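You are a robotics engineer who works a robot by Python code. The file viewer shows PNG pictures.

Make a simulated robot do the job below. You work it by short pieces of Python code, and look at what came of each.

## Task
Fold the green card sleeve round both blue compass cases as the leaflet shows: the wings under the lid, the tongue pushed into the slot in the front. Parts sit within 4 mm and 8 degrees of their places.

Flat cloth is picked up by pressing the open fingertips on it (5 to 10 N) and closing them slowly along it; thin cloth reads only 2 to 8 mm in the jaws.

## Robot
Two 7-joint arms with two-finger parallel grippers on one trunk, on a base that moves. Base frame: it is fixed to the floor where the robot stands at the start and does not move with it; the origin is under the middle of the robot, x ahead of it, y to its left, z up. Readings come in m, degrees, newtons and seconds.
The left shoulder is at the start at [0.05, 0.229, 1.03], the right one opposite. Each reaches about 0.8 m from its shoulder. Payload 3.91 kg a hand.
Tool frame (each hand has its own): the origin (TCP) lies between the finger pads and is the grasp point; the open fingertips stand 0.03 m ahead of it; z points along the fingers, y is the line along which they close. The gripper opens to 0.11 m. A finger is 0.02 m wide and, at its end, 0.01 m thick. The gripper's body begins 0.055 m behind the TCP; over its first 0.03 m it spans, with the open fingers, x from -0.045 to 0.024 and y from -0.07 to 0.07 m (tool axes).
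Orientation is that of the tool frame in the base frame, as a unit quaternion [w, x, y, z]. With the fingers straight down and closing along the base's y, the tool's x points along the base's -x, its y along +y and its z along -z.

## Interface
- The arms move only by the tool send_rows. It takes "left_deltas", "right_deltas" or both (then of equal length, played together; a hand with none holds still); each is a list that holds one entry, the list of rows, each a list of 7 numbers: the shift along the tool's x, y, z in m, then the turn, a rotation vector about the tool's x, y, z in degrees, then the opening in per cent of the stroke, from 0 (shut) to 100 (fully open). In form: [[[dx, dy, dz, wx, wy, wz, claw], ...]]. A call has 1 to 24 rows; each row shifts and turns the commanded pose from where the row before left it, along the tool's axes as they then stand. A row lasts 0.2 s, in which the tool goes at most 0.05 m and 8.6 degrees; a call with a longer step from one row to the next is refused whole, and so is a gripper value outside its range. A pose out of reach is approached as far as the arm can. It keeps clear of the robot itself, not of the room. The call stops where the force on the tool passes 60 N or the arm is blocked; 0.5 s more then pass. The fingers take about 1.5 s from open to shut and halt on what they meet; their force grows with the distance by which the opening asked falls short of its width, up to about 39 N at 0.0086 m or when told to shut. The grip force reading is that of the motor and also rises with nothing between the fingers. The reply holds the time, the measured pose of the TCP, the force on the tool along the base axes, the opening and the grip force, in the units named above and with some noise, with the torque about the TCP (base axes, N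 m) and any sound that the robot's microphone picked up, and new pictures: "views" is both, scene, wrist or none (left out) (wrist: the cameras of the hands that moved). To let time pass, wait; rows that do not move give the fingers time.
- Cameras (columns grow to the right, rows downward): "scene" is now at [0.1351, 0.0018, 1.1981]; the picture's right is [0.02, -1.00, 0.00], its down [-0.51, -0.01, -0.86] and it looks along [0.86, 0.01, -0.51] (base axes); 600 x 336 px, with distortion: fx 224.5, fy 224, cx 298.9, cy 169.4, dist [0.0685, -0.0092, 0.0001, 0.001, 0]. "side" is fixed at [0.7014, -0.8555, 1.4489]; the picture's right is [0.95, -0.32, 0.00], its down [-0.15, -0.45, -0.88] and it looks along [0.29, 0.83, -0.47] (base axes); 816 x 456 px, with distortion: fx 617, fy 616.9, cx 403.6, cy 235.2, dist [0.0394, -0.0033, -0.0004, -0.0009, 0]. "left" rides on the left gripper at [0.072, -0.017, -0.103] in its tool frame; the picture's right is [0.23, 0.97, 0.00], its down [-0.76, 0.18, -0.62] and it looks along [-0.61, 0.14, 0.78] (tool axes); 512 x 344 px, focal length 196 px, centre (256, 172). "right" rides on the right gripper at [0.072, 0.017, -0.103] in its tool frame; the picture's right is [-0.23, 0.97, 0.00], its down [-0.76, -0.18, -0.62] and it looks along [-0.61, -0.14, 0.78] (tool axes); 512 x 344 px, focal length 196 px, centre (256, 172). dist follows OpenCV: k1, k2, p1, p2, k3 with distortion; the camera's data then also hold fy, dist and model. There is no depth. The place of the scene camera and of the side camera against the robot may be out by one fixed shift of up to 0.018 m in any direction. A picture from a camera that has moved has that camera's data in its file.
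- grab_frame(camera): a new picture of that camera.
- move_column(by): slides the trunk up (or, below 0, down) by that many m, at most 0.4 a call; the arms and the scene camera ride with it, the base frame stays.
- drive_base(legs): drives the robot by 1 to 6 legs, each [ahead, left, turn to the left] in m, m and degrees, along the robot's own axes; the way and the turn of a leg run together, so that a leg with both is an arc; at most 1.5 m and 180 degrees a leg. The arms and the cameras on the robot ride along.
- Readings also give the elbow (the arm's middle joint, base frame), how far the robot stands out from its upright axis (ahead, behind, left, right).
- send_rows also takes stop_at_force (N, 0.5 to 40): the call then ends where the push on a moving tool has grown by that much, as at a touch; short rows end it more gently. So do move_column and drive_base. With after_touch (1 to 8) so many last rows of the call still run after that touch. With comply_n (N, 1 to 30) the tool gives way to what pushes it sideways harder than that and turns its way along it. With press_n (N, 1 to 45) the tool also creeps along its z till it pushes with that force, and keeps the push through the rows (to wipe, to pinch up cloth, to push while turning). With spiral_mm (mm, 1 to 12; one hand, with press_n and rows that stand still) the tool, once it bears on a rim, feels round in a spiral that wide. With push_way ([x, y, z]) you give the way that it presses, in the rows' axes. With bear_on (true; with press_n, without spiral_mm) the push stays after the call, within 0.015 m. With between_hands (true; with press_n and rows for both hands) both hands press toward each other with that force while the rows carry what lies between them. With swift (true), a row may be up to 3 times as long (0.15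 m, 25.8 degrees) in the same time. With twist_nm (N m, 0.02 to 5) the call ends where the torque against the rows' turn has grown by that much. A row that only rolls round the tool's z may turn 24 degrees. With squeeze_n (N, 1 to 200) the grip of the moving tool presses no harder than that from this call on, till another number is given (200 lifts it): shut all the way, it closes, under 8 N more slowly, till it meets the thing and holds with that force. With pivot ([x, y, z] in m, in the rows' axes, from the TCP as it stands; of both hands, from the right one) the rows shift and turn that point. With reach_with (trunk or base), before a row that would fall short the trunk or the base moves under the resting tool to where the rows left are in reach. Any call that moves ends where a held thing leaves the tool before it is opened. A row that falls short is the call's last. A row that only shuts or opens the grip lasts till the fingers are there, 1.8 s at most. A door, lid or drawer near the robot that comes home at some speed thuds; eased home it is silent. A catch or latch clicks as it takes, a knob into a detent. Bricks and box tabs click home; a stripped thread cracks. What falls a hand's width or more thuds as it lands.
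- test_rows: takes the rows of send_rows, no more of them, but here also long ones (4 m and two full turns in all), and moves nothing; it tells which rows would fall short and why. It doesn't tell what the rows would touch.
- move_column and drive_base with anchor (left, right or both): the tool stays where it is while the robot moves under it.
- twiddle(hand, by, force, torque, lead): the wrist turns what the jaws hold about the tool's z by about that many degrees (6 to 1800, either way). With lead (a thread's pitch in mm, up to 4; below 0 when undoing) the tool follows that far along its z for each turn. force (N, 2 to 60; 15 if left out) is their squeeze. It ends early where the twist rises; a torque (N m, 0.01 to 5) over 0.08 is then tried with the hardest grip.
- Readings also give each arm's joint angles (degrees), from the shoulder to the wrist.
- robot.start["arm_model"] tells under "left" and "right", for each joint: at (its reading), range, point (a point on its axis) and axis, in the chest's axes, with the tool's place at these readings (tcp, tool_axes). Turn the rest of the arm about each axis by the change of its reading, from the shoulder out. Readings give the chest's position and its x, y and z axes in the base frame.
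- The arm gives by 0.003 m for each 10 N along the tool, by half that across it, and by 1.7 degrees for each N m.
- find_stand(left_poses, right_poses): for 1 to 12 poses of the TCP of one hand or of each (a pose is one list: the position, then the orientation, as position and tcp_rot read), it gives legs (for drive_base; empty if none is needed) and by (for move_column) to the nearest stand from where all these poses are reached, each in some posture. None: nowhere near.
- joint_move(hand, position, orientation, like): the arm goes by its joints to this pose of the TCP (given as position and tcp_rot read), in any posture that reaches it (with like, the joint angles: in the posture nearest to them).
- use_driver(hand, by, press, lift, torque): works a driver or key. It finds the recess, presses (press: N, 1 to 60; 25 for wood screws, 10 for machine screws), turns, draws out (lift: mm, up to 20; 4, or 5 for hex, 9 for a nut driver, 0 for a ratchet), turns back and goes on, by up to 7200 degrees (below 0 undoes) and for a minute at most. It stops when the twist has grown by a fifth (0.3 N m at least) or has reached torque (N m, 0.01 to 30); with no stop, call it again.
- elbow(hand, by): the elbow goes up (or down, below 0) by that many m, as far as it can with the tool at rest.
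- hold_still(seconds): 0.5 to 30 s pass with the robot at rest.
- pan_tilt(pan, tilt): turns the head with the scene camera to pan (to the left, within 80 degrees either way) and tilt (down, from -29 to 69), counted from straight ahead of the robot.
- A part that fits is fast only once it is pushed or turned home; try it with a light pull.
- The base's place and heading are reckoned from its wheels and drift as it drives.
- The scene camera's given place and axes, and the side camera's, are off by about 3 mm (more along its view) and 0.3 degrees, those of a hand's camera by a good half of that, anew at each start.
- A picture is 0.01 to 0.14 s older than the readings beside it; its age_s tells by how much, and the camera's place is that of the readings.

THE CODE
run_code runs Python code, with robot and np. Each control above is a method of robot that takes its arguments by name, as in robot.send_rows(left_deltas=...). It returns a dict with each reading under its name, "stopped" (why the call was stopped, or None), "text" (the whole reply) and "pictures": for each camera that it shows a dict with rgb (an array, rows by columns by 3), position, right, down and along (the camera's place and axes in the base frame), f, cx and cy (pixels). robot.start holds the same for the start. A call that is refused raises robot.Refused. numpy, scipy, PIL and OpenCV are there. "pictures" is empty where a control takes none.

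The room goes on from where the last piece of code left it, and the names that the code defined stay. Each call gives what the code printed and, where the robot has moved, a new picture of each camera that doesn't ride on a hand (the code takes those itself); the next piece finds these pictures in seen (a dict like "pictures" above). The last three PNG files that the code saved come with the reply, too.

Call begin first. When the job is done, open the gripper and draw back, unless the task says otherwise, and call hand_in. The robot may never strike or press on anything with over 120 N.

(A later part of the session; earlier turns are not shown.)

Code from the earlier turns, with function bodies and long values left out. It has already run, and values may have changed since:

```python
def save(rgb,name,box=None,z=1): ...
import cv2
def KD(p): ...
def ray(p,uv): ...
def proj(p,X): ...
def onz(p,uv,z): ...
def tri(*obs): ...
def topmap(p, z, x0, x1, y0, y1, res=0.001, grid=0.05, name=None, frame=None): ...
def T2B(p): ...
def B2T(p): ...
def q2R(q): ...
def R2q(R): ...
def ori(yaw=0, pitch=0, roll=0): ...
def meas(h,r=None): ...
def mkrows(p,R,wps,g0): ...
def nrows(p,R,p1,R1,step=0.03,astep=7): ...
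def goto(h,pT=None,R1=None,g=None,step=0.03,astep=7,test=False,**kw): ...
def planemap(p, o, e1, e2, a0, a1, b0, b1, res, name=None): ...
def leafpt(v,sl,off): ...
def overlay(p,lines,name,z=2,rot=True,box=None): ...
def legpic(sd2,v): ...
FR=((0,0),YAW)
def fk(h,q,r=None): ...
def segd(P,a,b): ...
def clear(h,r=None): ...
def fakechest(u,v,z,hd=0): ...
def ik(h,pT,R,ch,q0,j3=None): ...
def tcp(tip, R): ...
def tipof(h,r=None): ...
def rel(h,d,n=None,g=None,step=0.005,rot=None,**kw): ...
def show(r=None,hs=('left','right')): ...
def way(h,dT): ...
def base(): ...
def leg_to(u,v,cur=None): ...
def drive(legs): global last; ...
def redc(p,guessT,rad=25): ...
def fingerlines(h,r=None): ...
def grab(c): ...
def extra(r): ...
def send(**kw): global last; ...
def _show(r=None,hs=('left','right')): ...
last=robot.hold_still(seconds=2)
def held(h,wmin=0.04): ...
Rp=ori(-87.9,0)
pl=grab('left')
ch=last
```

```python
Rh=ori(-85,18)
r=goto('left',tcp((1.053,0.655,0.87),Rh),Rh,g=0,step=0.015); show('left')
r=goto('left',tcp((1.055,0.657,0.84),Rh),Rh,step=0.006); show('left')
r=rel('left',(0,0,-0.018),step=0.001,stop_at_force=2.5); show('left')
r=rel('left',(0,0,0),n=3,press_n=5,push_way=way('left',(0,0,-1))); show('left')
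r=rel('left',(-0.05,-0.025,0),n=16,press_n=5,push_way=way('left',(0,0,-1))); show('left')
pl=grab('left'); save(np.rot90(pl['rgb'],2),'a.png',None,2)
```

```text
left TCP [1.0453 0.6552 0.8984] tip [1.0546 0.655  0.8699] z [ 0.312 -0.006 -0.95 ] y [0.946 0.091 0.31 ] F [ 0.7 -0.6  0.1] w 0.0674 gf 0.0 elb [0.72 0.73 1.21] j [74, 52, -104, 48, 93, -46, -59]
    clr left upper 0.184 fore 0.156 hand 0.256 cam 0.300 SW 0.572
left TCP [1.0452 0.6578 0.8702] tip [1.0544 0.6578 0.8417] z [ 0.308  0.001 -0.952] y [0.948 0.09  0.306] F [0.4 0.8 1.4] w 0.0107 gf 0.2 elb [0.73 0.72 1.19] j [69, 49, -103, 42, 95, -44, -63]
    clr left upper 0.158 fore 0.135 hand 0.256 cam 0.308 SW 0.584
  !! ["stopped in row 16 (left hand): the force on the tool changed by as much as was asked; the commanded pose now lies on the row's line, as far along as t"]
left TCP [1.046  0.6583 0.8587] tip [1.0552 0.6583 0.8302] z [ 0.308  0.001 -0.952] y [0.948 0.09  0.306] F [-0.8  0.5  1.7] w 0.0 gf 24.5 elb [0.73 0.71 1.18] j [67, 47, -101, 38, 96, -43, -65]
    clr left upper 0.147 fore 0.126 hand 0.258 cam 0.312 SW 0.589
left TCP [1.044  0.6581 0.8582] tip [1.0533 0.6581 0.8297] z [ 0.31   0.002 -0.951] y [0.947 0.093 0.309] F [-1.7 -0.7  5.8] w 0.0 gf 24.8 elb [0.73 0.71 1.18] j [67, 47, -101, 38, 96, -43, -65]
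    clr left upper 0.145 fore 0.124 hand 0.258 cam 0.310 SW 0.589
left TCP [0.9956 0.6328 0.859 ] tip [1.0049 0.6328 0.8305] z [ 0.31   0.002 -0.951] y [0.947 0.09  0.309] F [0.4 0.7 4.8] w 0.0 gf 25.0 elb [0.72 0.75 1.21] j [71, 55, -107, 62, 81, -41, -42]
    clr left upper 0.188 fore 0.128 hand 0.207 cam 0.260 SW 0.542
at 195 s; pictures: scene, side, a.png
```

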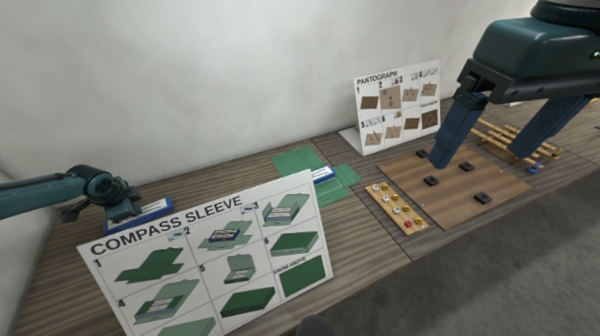

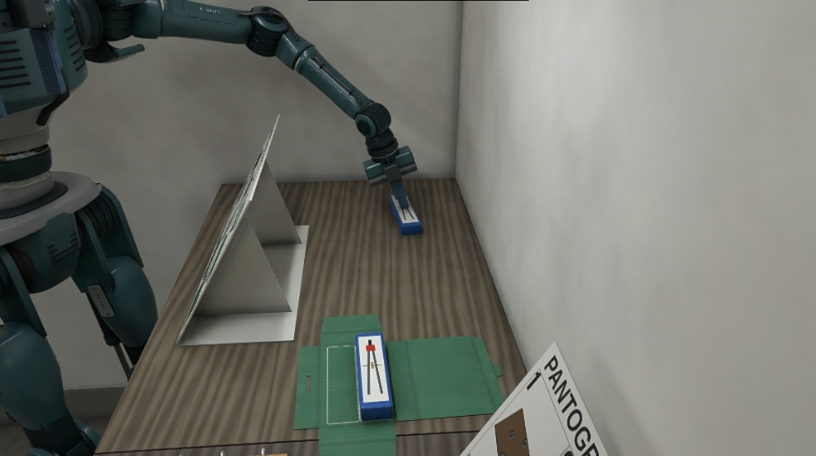

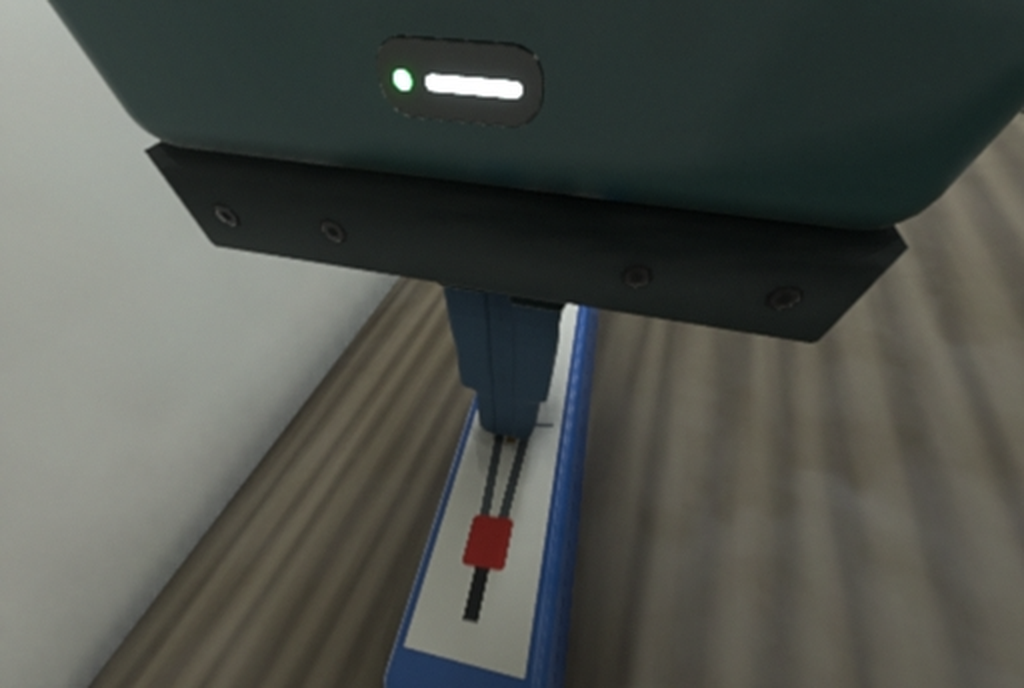

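```python
r=rel('left',(-0.05,-0.025,0),n=16,press_n=5,push_way=way('left',(0,0,-1))); show('left')
r=rel('left',(0,0,0.04),step=0.008)
r=goto('left',(0.95,0.615,0.91),ori(-85,0),g=75); r=rel('left',(0,0,0),n=4); show('left')
pl=grab('left'); save(np.rot90(pl['rgb'],2),'a.png',None,2)
topmap(pl,0.8275,0.87,1.03,0.49,0.74,0.00025,0.01,'b.png',FR)
def label(p,z,guess,rad=0.11):
    res=0.00025; x0,x1,y0,y1=guess[0]-0.06,guess[0]+0.06,guess[1]-rad,guess[1]+rad
    im=np.array(topmap(p,z,x0,x1,y0,y1,res,0,None,FR)).astype(float)
    m=((im.min(2)>95)&(im.max(2)-im.min(2)<35)).astype(np.uint8)
    m=cv2.morphologyEx(m,cv2.MORPH_OPEN,np.ones((5,5)))
    m=cv2.morphologyEx(m,cv2.MORPH_CLOSE,np.ones((15,15)))
    out=[]
    for c in cv2.findContours(m,cv2.RETR_EXTERNAL,cv2.CHAIN_APPROX_NONE)[0]:
        if cv2.contourArea(c)*res*res<0.002: continue
        (cx,cy),(w,h),a=cv2.minAreaRect(c)
        if w<h: w,h,a=h,w,a-90
        out.append((round(x1-cy*res,4),round(y1-cx*res,4),round(-((a+90)%180-90),2),round(w*res,4),round(h*res,4)))
    return out
print(label(pl,0.8275,(0.95,0.61)))
```

```text
left TCP [0.9457 0.6072 0.8598] tip [0.955  0.6073 0.8313] z [ 0.313  0.002 -0.95 ] y [0.946 0.09  0.312] F [1.1 0.7 4.8] w 0.0 gf 24.9 elb [0.71 0.77 1.21] j [72, 60, -108, 79, 67, -43, -25]
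    clr left upper 0.208 fore 0.105 hand 0.158 cam 0.209 SW 0.496
left TCP [0.9504 0.6156 0.9085] tip [0.9504 0.6158 0.8785] z [-0.001  0.006 -1.   ] y [ 0.996  0.089 -0.   ] F [ 0.1 -0.7 -1. ] w 0.083 gf 0.0 elb [0.72 0.76 1.22] j [76, 57, -102, 67, 92, -65, -49]
    clr left upper 0.208 fore 0.156 hand 0.219 cam 0.225 SW 0.531
[(0.9551, 0.6119, 14.04, 0.1487, 0.0367)]
at 202 s; pictures: scene, side, a.png, b.png
```

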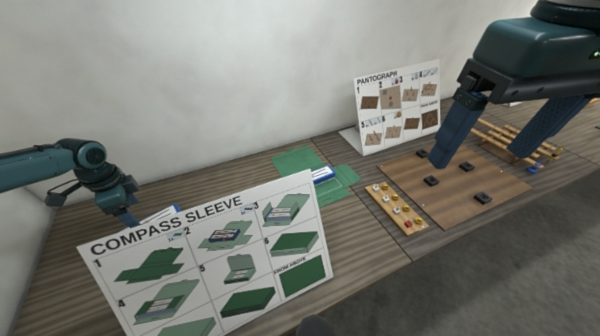

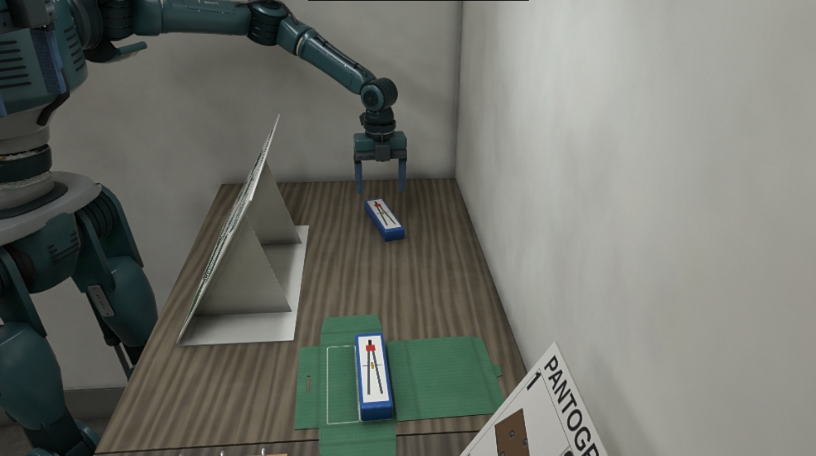

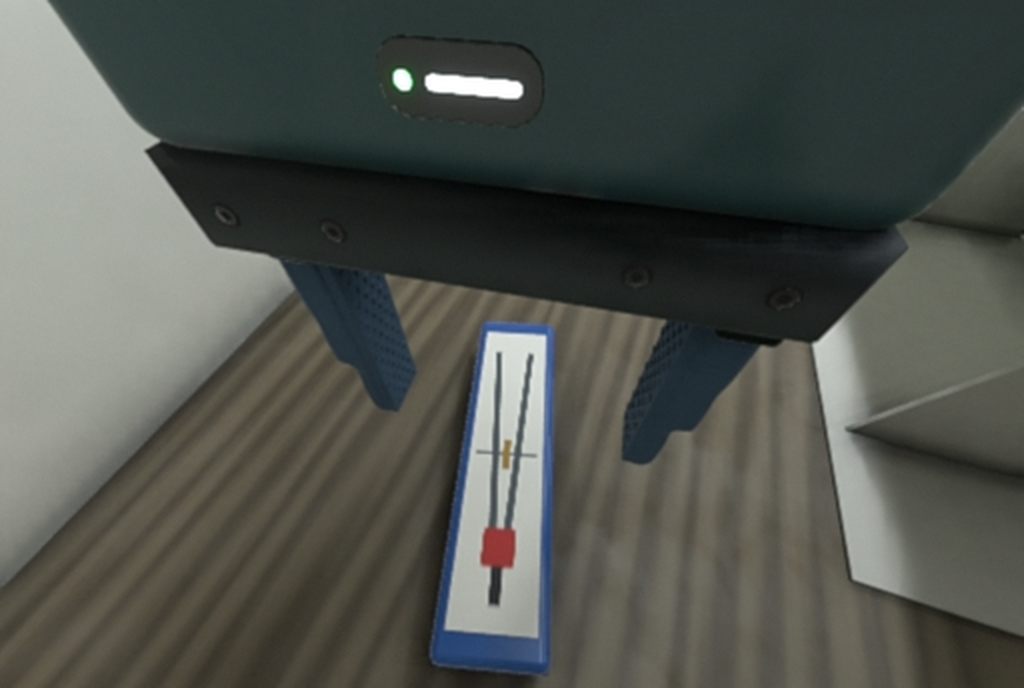

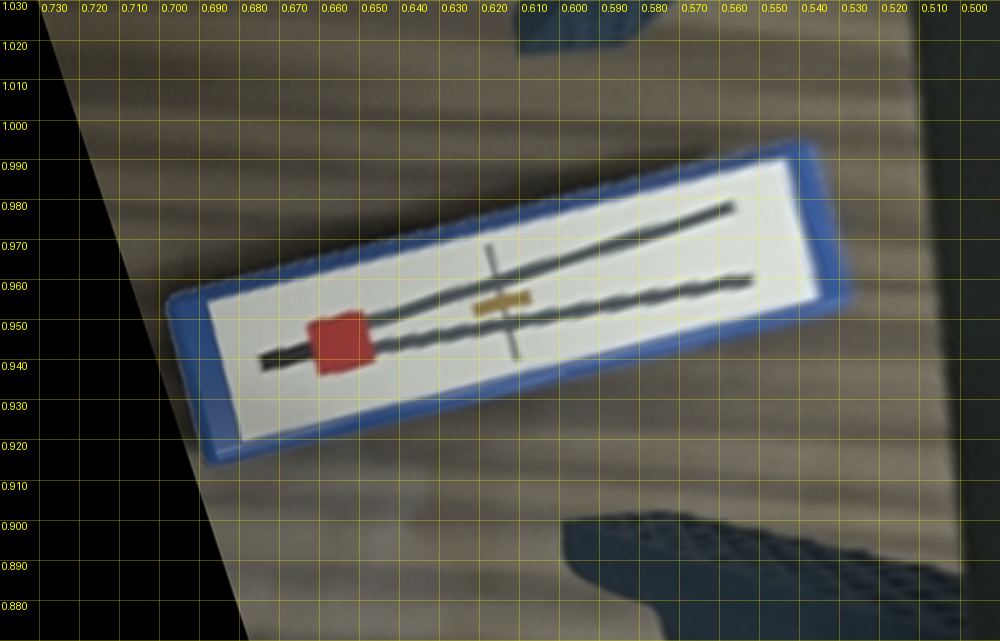

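```python
Rg=ori(-76,0)
r=goto('left',(0.9535,0.612,0.87),Rg,step=0.012)
r=goto('left',(0.9535,0.612,0.837),Rg,step=0.005,stop_at_force=5); show('left')
r=rel('left',(0,0,0),n=3,g=0,squeeze_n=30); last=robot.hold_still(seconds=1); show('left')
r=rel('left',(0,0,0.015),step=0.003); held('left'); last=robot.hold_still(seconds=1); held('left')
r=rel('left',(0,0,0.04),step=0.004); held('left')
r=goto('left',(0.915,0.565,0.915),ori(-88,0),step=0.005); held('left'); show('left')
pl=grab('left'); save(np.rot90(pl['rgb'],2),'a.png',None,2)
```

```text
left TCP [0.9532 0.6109 0.8356] tip [0.9531 0.6109 0.8056] z [-0.002  0.001 -1.   ] y [ 0.97   0.243 -0.001] F [-0.2  0.  -0.5] w 0.083 gf 0.1 elb [0.73 0.72 1.18] j [68, 49, -103, 54, 96, -57, -45]
    clr left upper 0.157 fore 0.115 hand 0.218 cam 0.242 SW 0.562
left TCP [0.9532 0.6108 0.8357] tip [0.9532 0.6108 0.8057] z [-0.002  0.001 -1.   ] y [ 0.97   0.243 -0.001] F [-1.4 -0.4 -0.3] w 0.0453 gf 26.1 elb [0.73 0.72 1.18] j [68, 49, -103, 54, 96, -57, -45]
    clr left upper 0.157 fore 0.115 hand 0.218 cam 0.242 SW 0.561
left TCP [0.9159 0.5665 0.9122] tip [0.9159 0.5664 0.8822] z [-0.001 -0.002 -1.   ] y [ 0.999  0.041 -0.001] F [ 0.1  0.5 -1.1] w 0.0453 gf 26.4 elb [0.72 0.75 1.23] j [78, 57, -104, 78, 88, -65, -40]
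    clr left upper 0.210 fore 0.140 hand 0.185 cam 0.187 SW 0.498
at 216 s; pictures: scene, side, a.png
```

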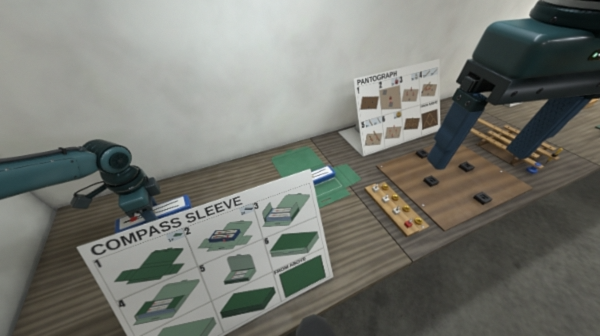

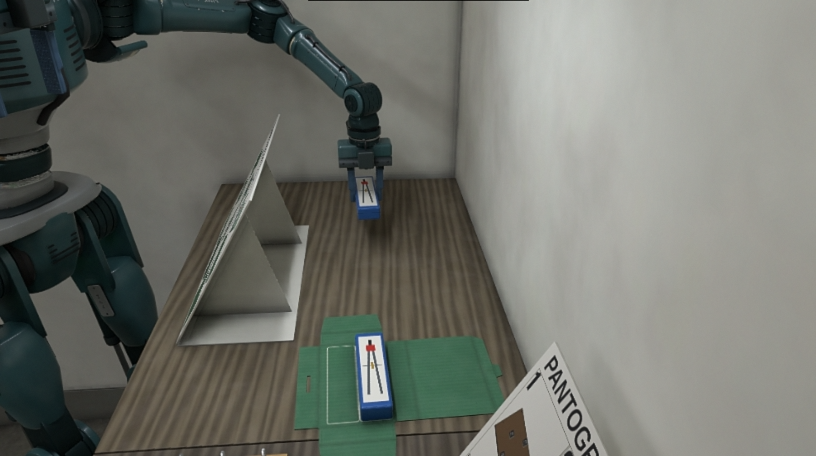

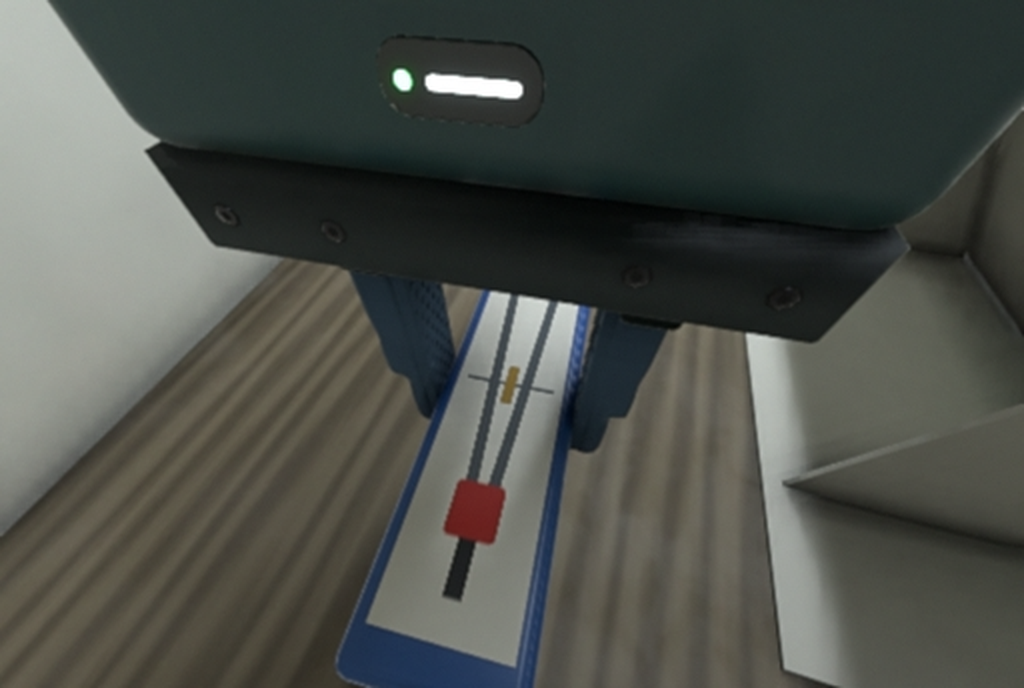

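```python
for v in (-0.05,-0.12,-0.18,-0.24):
    ch=fakechest(0.297,v,1.272,-25)
    for j3 in (-100,-130): print(v,j3,ik('left',(0.845,0.087,0.838),ori(-88,0),ch,last['left_joint angles'],j3))
u0,v0,h0=base()
drive([leg_to(0.300,0.18)]); held('left'); show('left')
drive([leg_to(0.297,-0.05)]); held('left'); show('left')
```

```text
-0.05 -100 {'q': array([  65.,   57., -100.,   85.,   77.,  -58.,  -30.]), 'err': 0.0, 'E': array([0.695, 0.292, 1.19 ]), 'up': 0.137, 'fore': 0.064, 'SW': 0.476}
-0.05 -130 {'q': array([  84.,   52., -130.,   85.,   90.,  -45.,  -28.]), 'err': 0.0, 'E': array([0.721, 0.262, 1.239]), 'up': 0.181, 'fore': 0.092, 'SW': 0.476}
-0.12 -100 {'q': array([  63.,   65., -100.,   86.,   80.,  -55.,  -38.]), 'err': 0.0, 'E': array([0.672, 0.26 , 1.203]), 'up': 0.156, 'fore': 0.067, 'SW': 0.474}
-0.12 -130 {'q': array([  84.,   61., -130.,   86.,   90.,  -45.,  -37.]), 'err': 0.0, 'E': array([0.697, 0.237, 1.242]), 'up': 0.187, 'fore': 0.091, 'SW': 0.474}
-0.18 -100 {'q': array([  61.,   72., -100.,   84.,   84.,  -52.,  -48.]), 'err': 0.0, 'E': array([0.652, 0.225, 1.213]), 'up': 0.174, 'fore': 0.075, 'SW': 0.48}
-0.18 -130 {'q': array([  83.,   68., -130.,   84.,   93.,  -44.,  -47.]), 'err': 0.0, 'E': array([0.674, 0.208, 1.244]), 'up': 0.195, 'fore': 0.094, 'SW': 0.48}
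-0.24 -100 {'q': array([  60.,   76., -100.,   80.,   90.,  -50.,  -59.]), 'err': 0.0, 'E': array([0.636, 0.182, 1.222]), 'up': 0.19, 'fore': 0.089, 'SW': 0.494}
-0.24 -130 {'q': array([  82.,   73., -130.,   80.,   98.,  -43.,  -59.]), 'err': 0.0, 'E': array([0.654, 0.169, 1.245]), 'up': 0.204, 'fore': 0.102, 'SW': 0.494}
base [  0.3017   0.1737 -25.9   ] chest [0.2981 0.1739 1.2714] None
left TCP [0.9098 0.3183 0.9128] tip [0.9098 0.3181 0.8828] z [-0.002 -0.006 -1.   ] y [ 0.999  0.036 -0.002] F [ 0.5  0.2 -1.4] w 0.0453 gf 27.1 elb [0.71 0.51 1.23] j [78, 57, -104, 78, 88, -65, -40]
    clr left upper 0.173 fore 0.135 hand 0.179 cam 0.182 SW 0.498
base [  0.2965  -0.0452 -26.2   ] chest [ 0.2923 -0.0475  1.2713] None
left TCP [0.9064 0.0926 0.9139] tip [0.9064 0.0925 0.8839] z [ 0.001 -0.006 -1.   ] y [1.    0.03  0.001] F [ 0.4 -0.3 -0.8] w 0.0453 gf 26.3 elb [0.71 0.29 1.23] j [78, 57, -104, 78, 88, -65, -40]
    clr left upper 0.173 fore 0.133 hand 0.202 cam 0.181 SW 0.498
at 222 s; pictures: scene, side
```

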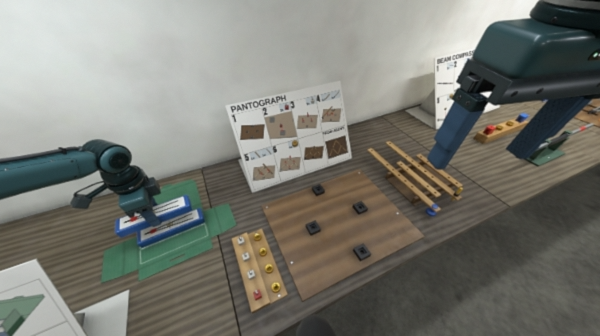

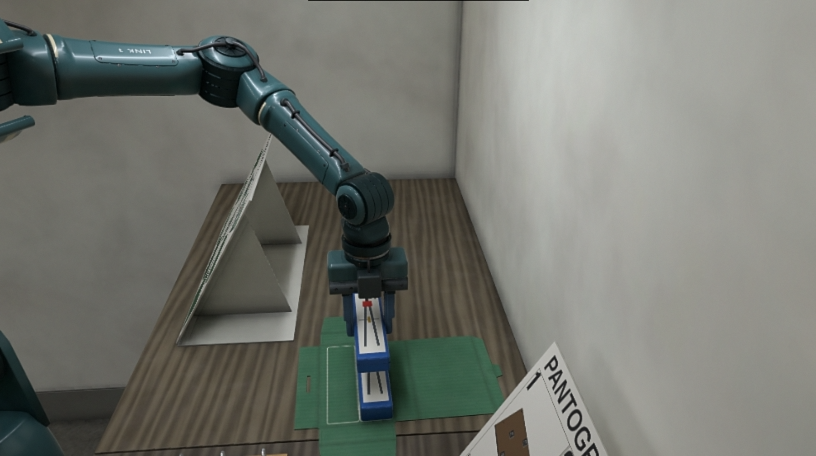

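```python
last=robot.drive_base(legs=[leg_to(0.297,-0.23)],anchor='left'); print(base(),extra(last)); held('left'); show('left')
last=robot.elbow(hand='left',by=0.04); held('left'); show('left')
r=goto('left',(0.848,0.086,0.885),ori(-87.9,0),step=0.005); held('left'); show('left')
pl=grab('left'); save(np.rot90(pl['rgb'],2),'a.png',None,2)
topmap(pl,0.801,0.76,1.0,-0.03,0.22,0.00025,0.01,'b.png',FR)
print(label(pl,0.8293,(0.912,0.087)))
```

```text
(np.float64(0.29438389212795785), np.float64(-0.22599507529057986), -26.500000000000004) []
left TCP [0.9071 0.092  0.9138] tip [0.9071 0.0918 0.8838] z [-0.    -0.007 -1.   ] y [ 1.     0.026 -0.001] F [ 0.3 -0.1  0.7] w 0.0453 gf 26.1 elb [0.65 0.18 1.24] j [72, 75, -100, 72, 94, -62, -66]
    clr left upper 0.198 fore 0.137 hand 0.203 cam 0.182 SW 0.515
left TCP [0.907  0.0918 0.9137] tip [0.907  0.0915 0.8837] z [-0.    -0.007 -1.   ] y [ 1.     0.026 -0.001] F [ 0.2 -0.3 -1. ] w 0.0453 gf 26.5 elb [0.67 0.16 1.27] j [96, 71, -135, 72, 106, -54, -67]
    clr left upper 0.227 fore 0.157 hand 0.204 cam 0.182 SW 0.516
left TCP [0.8485 0.0861 0.8843] tip [0.8484 0.086  0.8543] z [-0.002 -0.003 -1.   ] y [ 0.999  0.036 -0.002] F [ 0.3 -0.3 -0.5] w 0.0453 gf 26.4 elb [0.63 0.19 1.26] j [91, 80, -129, 86, 93, -52, -56]
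    clr left upper 0.221 fore 0.115 hand 0.159 cam 0.140 SW 0.471
[(0.8659, 0.0811, 1.95, 0.1612, 0.0329), (0.91, 0.1033, 1.66, 0.1006, 0.0363)]
at 231 s; pictures: scene, side, a.png, b.png
```

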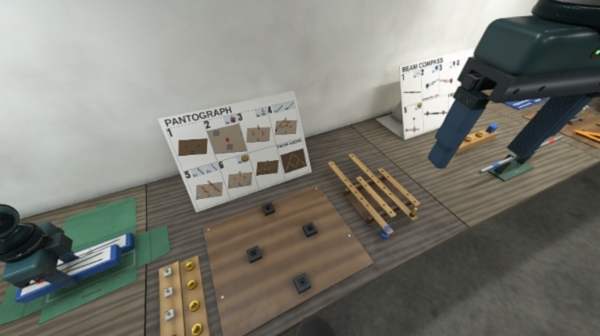

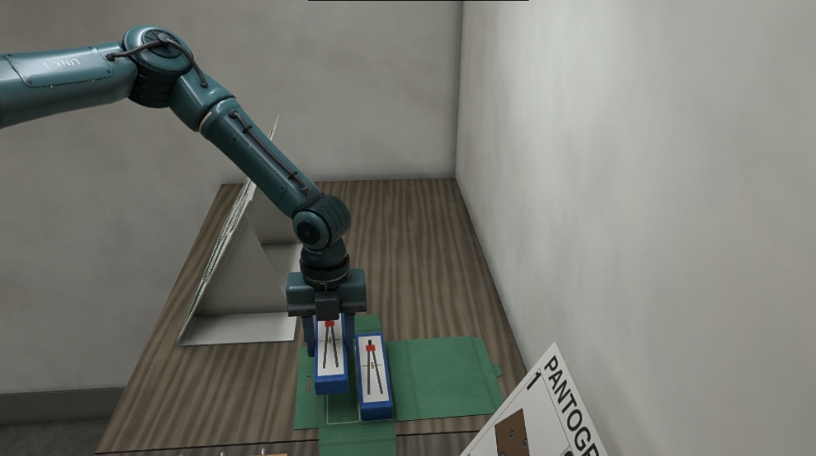

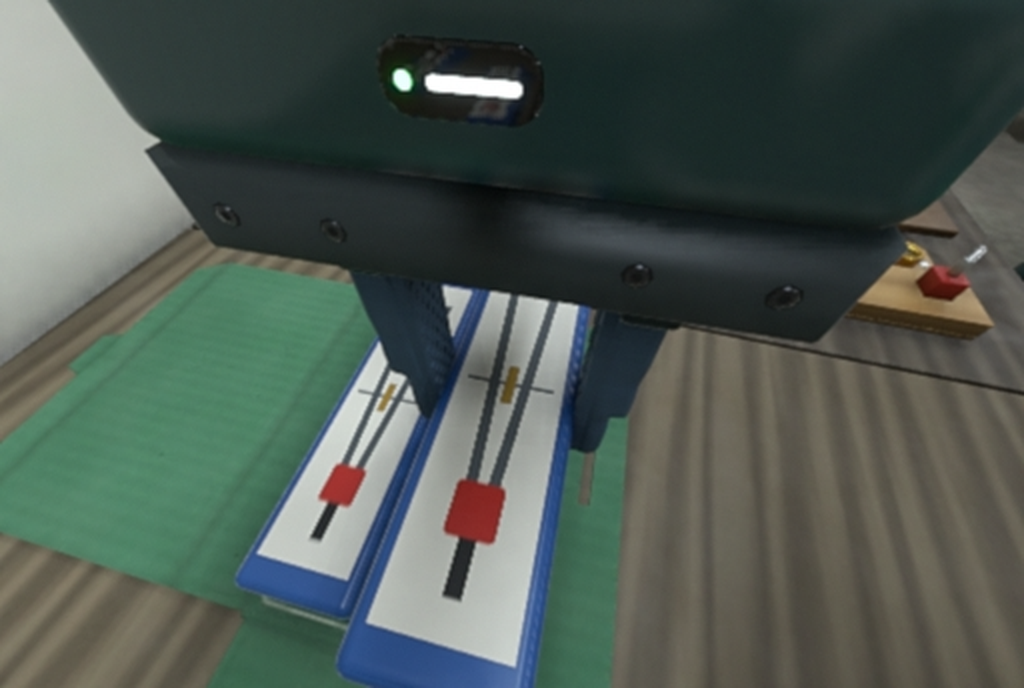

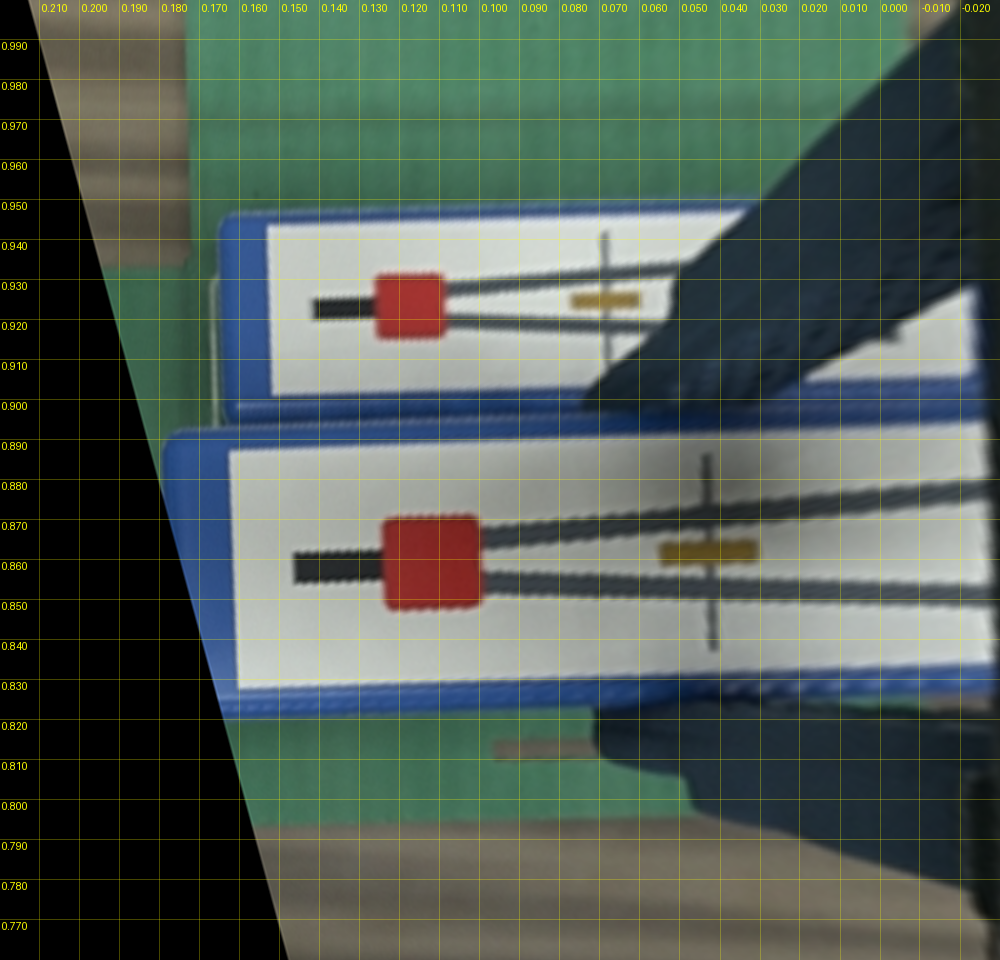

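```python
Rp=ori(-88.1,0)
r=goto('left',(0.846,0.078,0.865),Rp,step=0.004); held('left'); show('left')
r=goto('left',(0.846,0.078,0.845),Rp,step=0.002,stop_at_force=3); held('left'); show('left')
pl=grab('left'); topmap(pl,0.8293,0.80,0.96,0.02,0.19,0.00017,0.01,'a.png',FR)
print(label(pl,0.8293,(0.912,0.087)))
```

```text
left TCP [0.846  0.0784 0.8651] tip [0.846  0.0786 0.8351] z [ 0.002  0.006 -1.   ] y [0.999 0.036 0.002] F [ 0.3 -0.  -0.5] w 0.0453 gf 26.5 elb [0.65 0.19 1.25] j [88, 78, -129, 86, 92, -49, -54]
    clr left upper 0.212 fore 0.111 hand 0.164 cam 0.149 SW 0.472
left TCP [0.848  0.0769 0.8457] tip [0.8481 0.0771 0.8157] z [ 0.002  0.006 -1.   ] y [0.999 0.036 0.002] F [ 0.4 -0.1 -0.9] w 0.0453 gf 26.6 elb [0.65 0.18 1.24] j [82, 76, -125, 84, 92, -47, -54]
    clr left upper 0.199 fore 0.103 hand 0.166 cam 0.161 SW 0.479
[(0.9109, 0.0985, 1.7, 0.1091, 0.0362)]
at 235 s; pictures: scene, side, a.png
```

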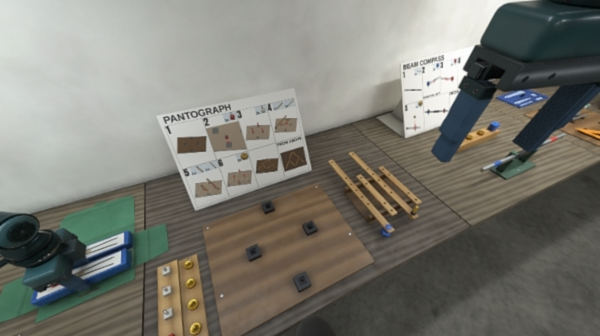

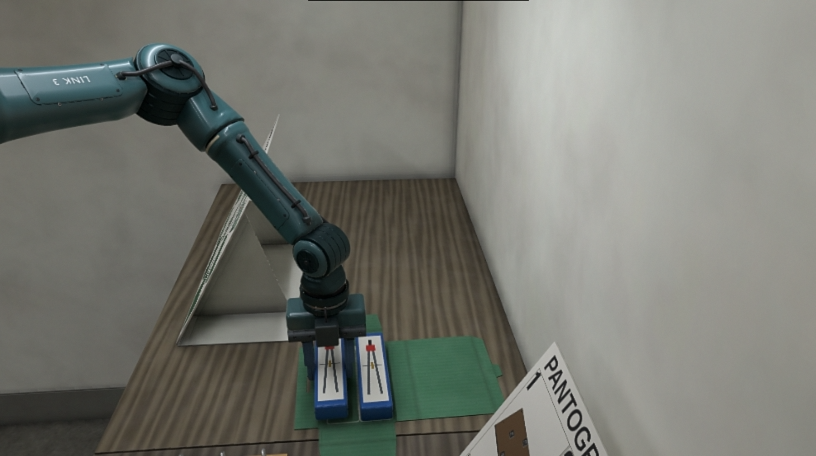

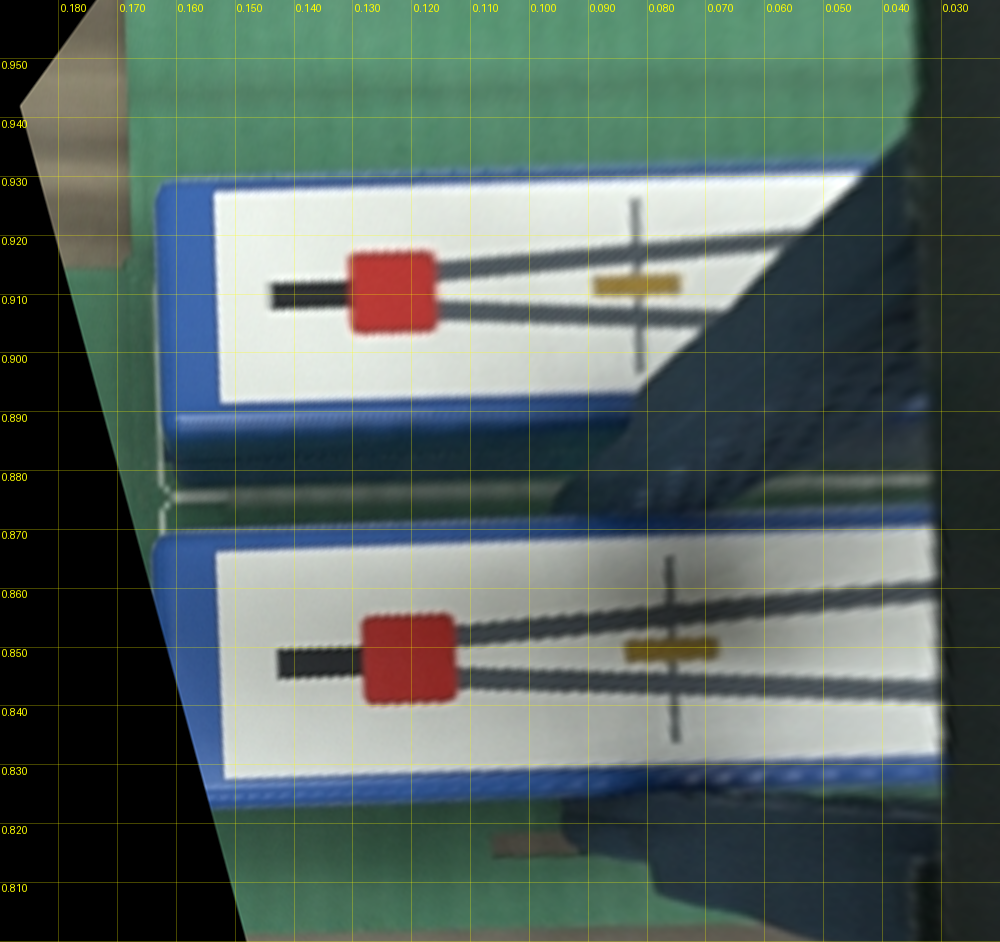

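```python
r=rel('left',(-0.001,0,-0.013),step=0.001,stop_at_force=2.5); show('left')
r=rel('left',(0,0,0),n=3,g=46); show('left')
r=rel('left',(0,0,0.04),step=0.003); show('left')
r=goto('left',(0.872,0.085,0.895),Rp,g=100); r=rel('left',(0,0,0),n=3); show('left')
pl=grab('left'); topmap(pl,0.8293,0.80,0.96,-0.02,0.19,0.0002,0.01,'a.png',FR)
print(label(pl,0.8293,(0.88,0.08)))
```

```text
!! ["stopped in row 11 (left hand): the force on the tool changed by as much as was asked; the commanded pose now lies on the row's line, as far along as t"]
left TCP [0.8448 0.0763 0.8386] tip [0.8448 0.0764 0.8086] z [-0.     0.003 -1.   ] y [ 0.999  0.036 -0.   ] F [0.6 0.5 0. ] w 0.0453 gf 26.4 elb [0.65 0.18 1.23] j [76, 76, -119, 83, 92, -47, -54]
    clr left upper 0.191 fore 0.098 hand 0.168 cam 0.162 SW 0.483
left TCP [0.8448 0.0762 0.8386] tip [0.8448 0.0763 0.8086] z [-0.     0.003 -1.   ] y [ 0.999  0.036 -0.   ] F [0.  0.7 0.6] w 0.0503 gf 0.1 elb [0.65 0.18 1.23] j [76, 76, -119, 83, 92, -47, -54]
    clr left upper 0.191 fore 0.098 hand 0.168 cam 0.162 SW 0.483
left TCP [0.8458 0.0788 0.8781] tip [0.8458 0.0789 0.8481] z [-0.     0.003 -1.   ] y [ 0.999  0.036 -0.   ] F [ 0.9 -0.1  0.6] w 0.0503 gf 0.1 elb [0.63 0.2  1.24] j [80, 81, -116, 88, 89, -54, -54]
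    clr left upper 0.209 fore 0.110 hand 0.164 cam 0.143 SW 0.465
left TCP [0.8714 0.0848 0.8939] tip [0.8713 0.0848 0.8639] z [-0.003 -0.    -1.   ] y [ 0.999  0.036 -0.003] F [-0.3 -0.3  0.4] w 0.1095 gf 0.1 elb [0.64 0.19 1.25] j [78, 78, -112, 81, 93, -56, -59]
    clr left upper 0.210 fore 0.124 hand 0.178 cam 0.156 SW 0.487
[(0.8459, 0.0775, 1.98, 0.1489, 0.0359), (0.9104, 0.0787, 1.71, 0.1489, 0.0364)]
at 244 s; pictures: scene, side, a.png
```

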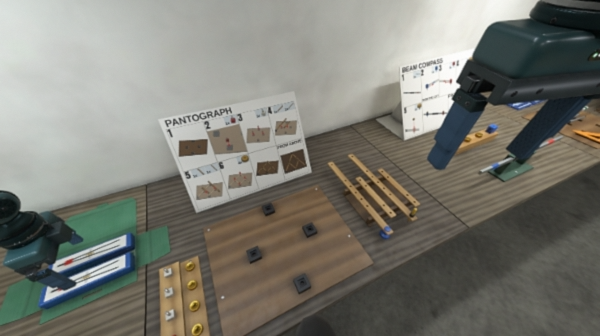

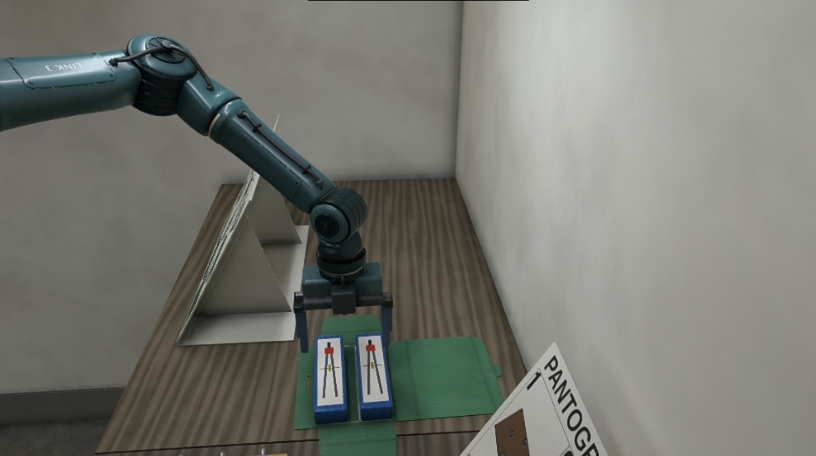

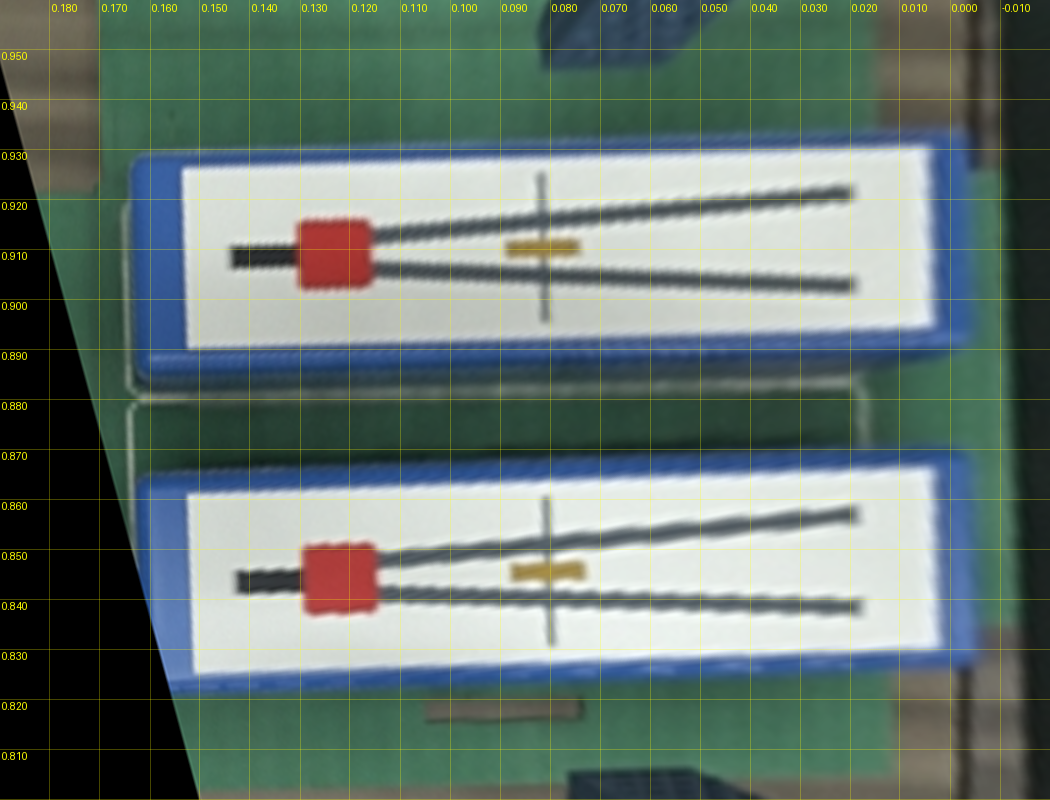

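```python
r=goto('left',(0.83,0.078,0.885),Rp,g=0); r=rel('left',(0,0,0),n=2)
last=robot.elbow(hand='left',by=0.025)
r=goto('left',(0.804,0.0765,0.87),Rp,step=0.01); show('left')
r=goto('left',(0.804,0.0765,0.842),Rp,step=0.004,stop_at_force=3); show('left')
r=rel('left',(0.020,0.0006,0),step=0.001); show('left')
pl=grab('left'); topmap(pl,0.8293,0.80,0.96,-0.02,0.19,0.0002,0.01,'a.png',FR)
print(label(pl,0.8293,(0.88,0.08)))
```

```text
left TCP [0.8056 0.0765 0.8713] tip [0.8054 0.0767 0.8413] z [-0.006  0.005 -1.   ] y [ 0.999  0.031 -0.006] F [ 0.5  0.2 -0.7] w 0.0 gf 27.6 elb [0.62 0.21 1.25] j [90, 84, -130, 96, 84, -50, -48]
    clr left upper 0.228 fore 0.102 hand 0.140 cam 0.116 SW 0.437
left TCP [0.8048 0.0758 0.8409] tip [0.8047 0.0758 0.8109] z [-0.003 -0.    -1.   ] y [ 0.999  0.037 -0.003] F [-0.  -0.2 -0.8] w 0.0 gf 27.6 elb [0.63 0.2  1.25] j [85, 80, -131, 93, 86, -44, -47]
    clr left upper 0.212 fore 0.092 hand 0.143 cam 0.128 SW 0.449
left TCP [0.8245 0.0783 0.8398] tip [0.8244 0.0783 0.8098] z [-0.003 -0.    -1.   ] y [ 0.999  0.037 -0.003] F [ 0.2 -1.   1. ] w 0.0 gf 27.3 elb [0.64 0.19 1.24] j [86, 78, -131, 89, 90, -45, -51]
    clr left upper 0.204 fore 0.095 hand 0.153 cam 0.144 SW 0.463
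[(0.8573, 0.0947, 2.19, 0.1165, 0.0362), (0.911, 0.0955, 1.94, 0.1147, 0.0367)]
at 255 s; pictures: scene, side, a.png
```

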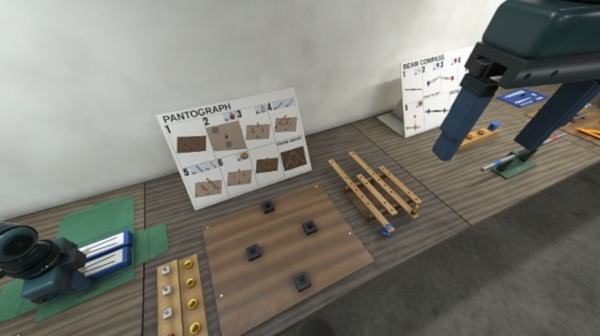

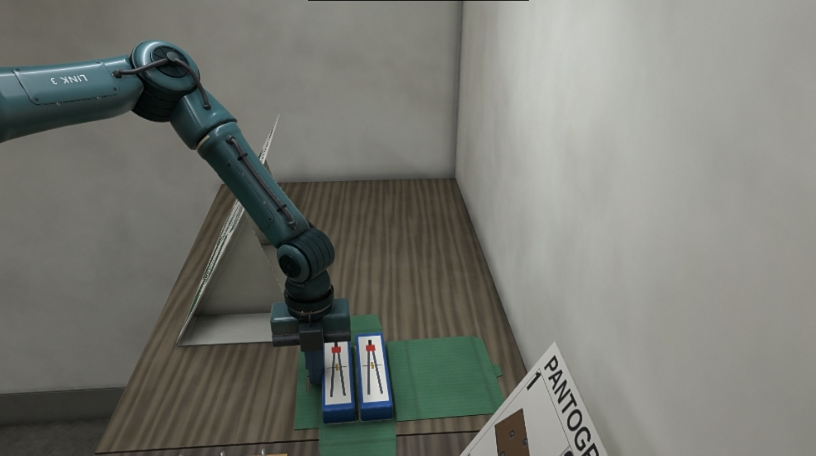

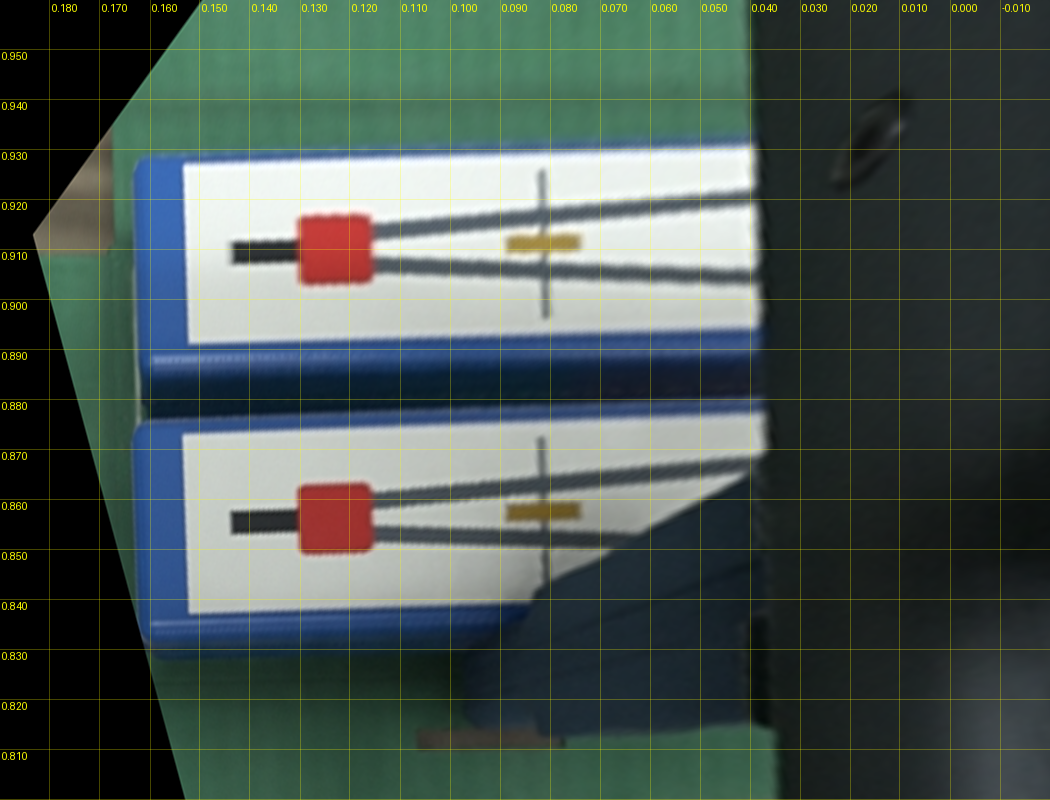

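```python
r=rel('left',(0.007,-0.001,0),step=0.0007); show('left')
r=rel('left',(-0.005,0,0),n=2)
r=rel('left',(0,0,0.05),step=0.008)
r=goto('left',(0.87,0.11,0.91),Rp,g=100); r=rel('left',(0,0,0),n=4); show('left')
pl=grab('left'); topmap(pl,0.801,0.78,0.98,-0.04,0.22,0.00022,0.01,'a.png',FR)
print(label(pl,0.8293,(0.885,0.08)))
save(grab('side')['rgb'],'c.png',(280,300,440,456),6)
```

```text
left TCP [0.8306 0.0755 0.8406] tip [0.8306 0.0754 0.8106] z [-0.003 -0.    -1.   ] y [ 0.999  0.037 -0.003] F [-0.   0.5  0.6] w 0.0 gf 27.8 elb [0.64 0.19 1.24] j [88, 78, -131, 88, 91, -46, -51]
    clr left upper 0.199 fore 0.096 hand 0.159 cam 0.150 SW 0.465
left TCP [0.873  0.1072 0.9114] tip [0.8729 0.1071 0.8814] z [-0.004 -0.005 -1.   ] y [ 1.     0.031 -0.004] F [ 0.6  0.8 -0.2] w 0.11 gf 0.1 elb [0.63 0.2  1.25] j [84, 82, -114, 81, 94, -60, -63]
    clr left upper 0.218 fore 0.122 hand 0.165 cam 0.148 SW 0.487
[(0.8642, 0.0792, 1.99, 0.1482, 0.0359), (0.9109, 0.0797, 1.57, 0.1483, 0.0362)]
at 262 s; pictures: scene, side, a.png, c.png
```

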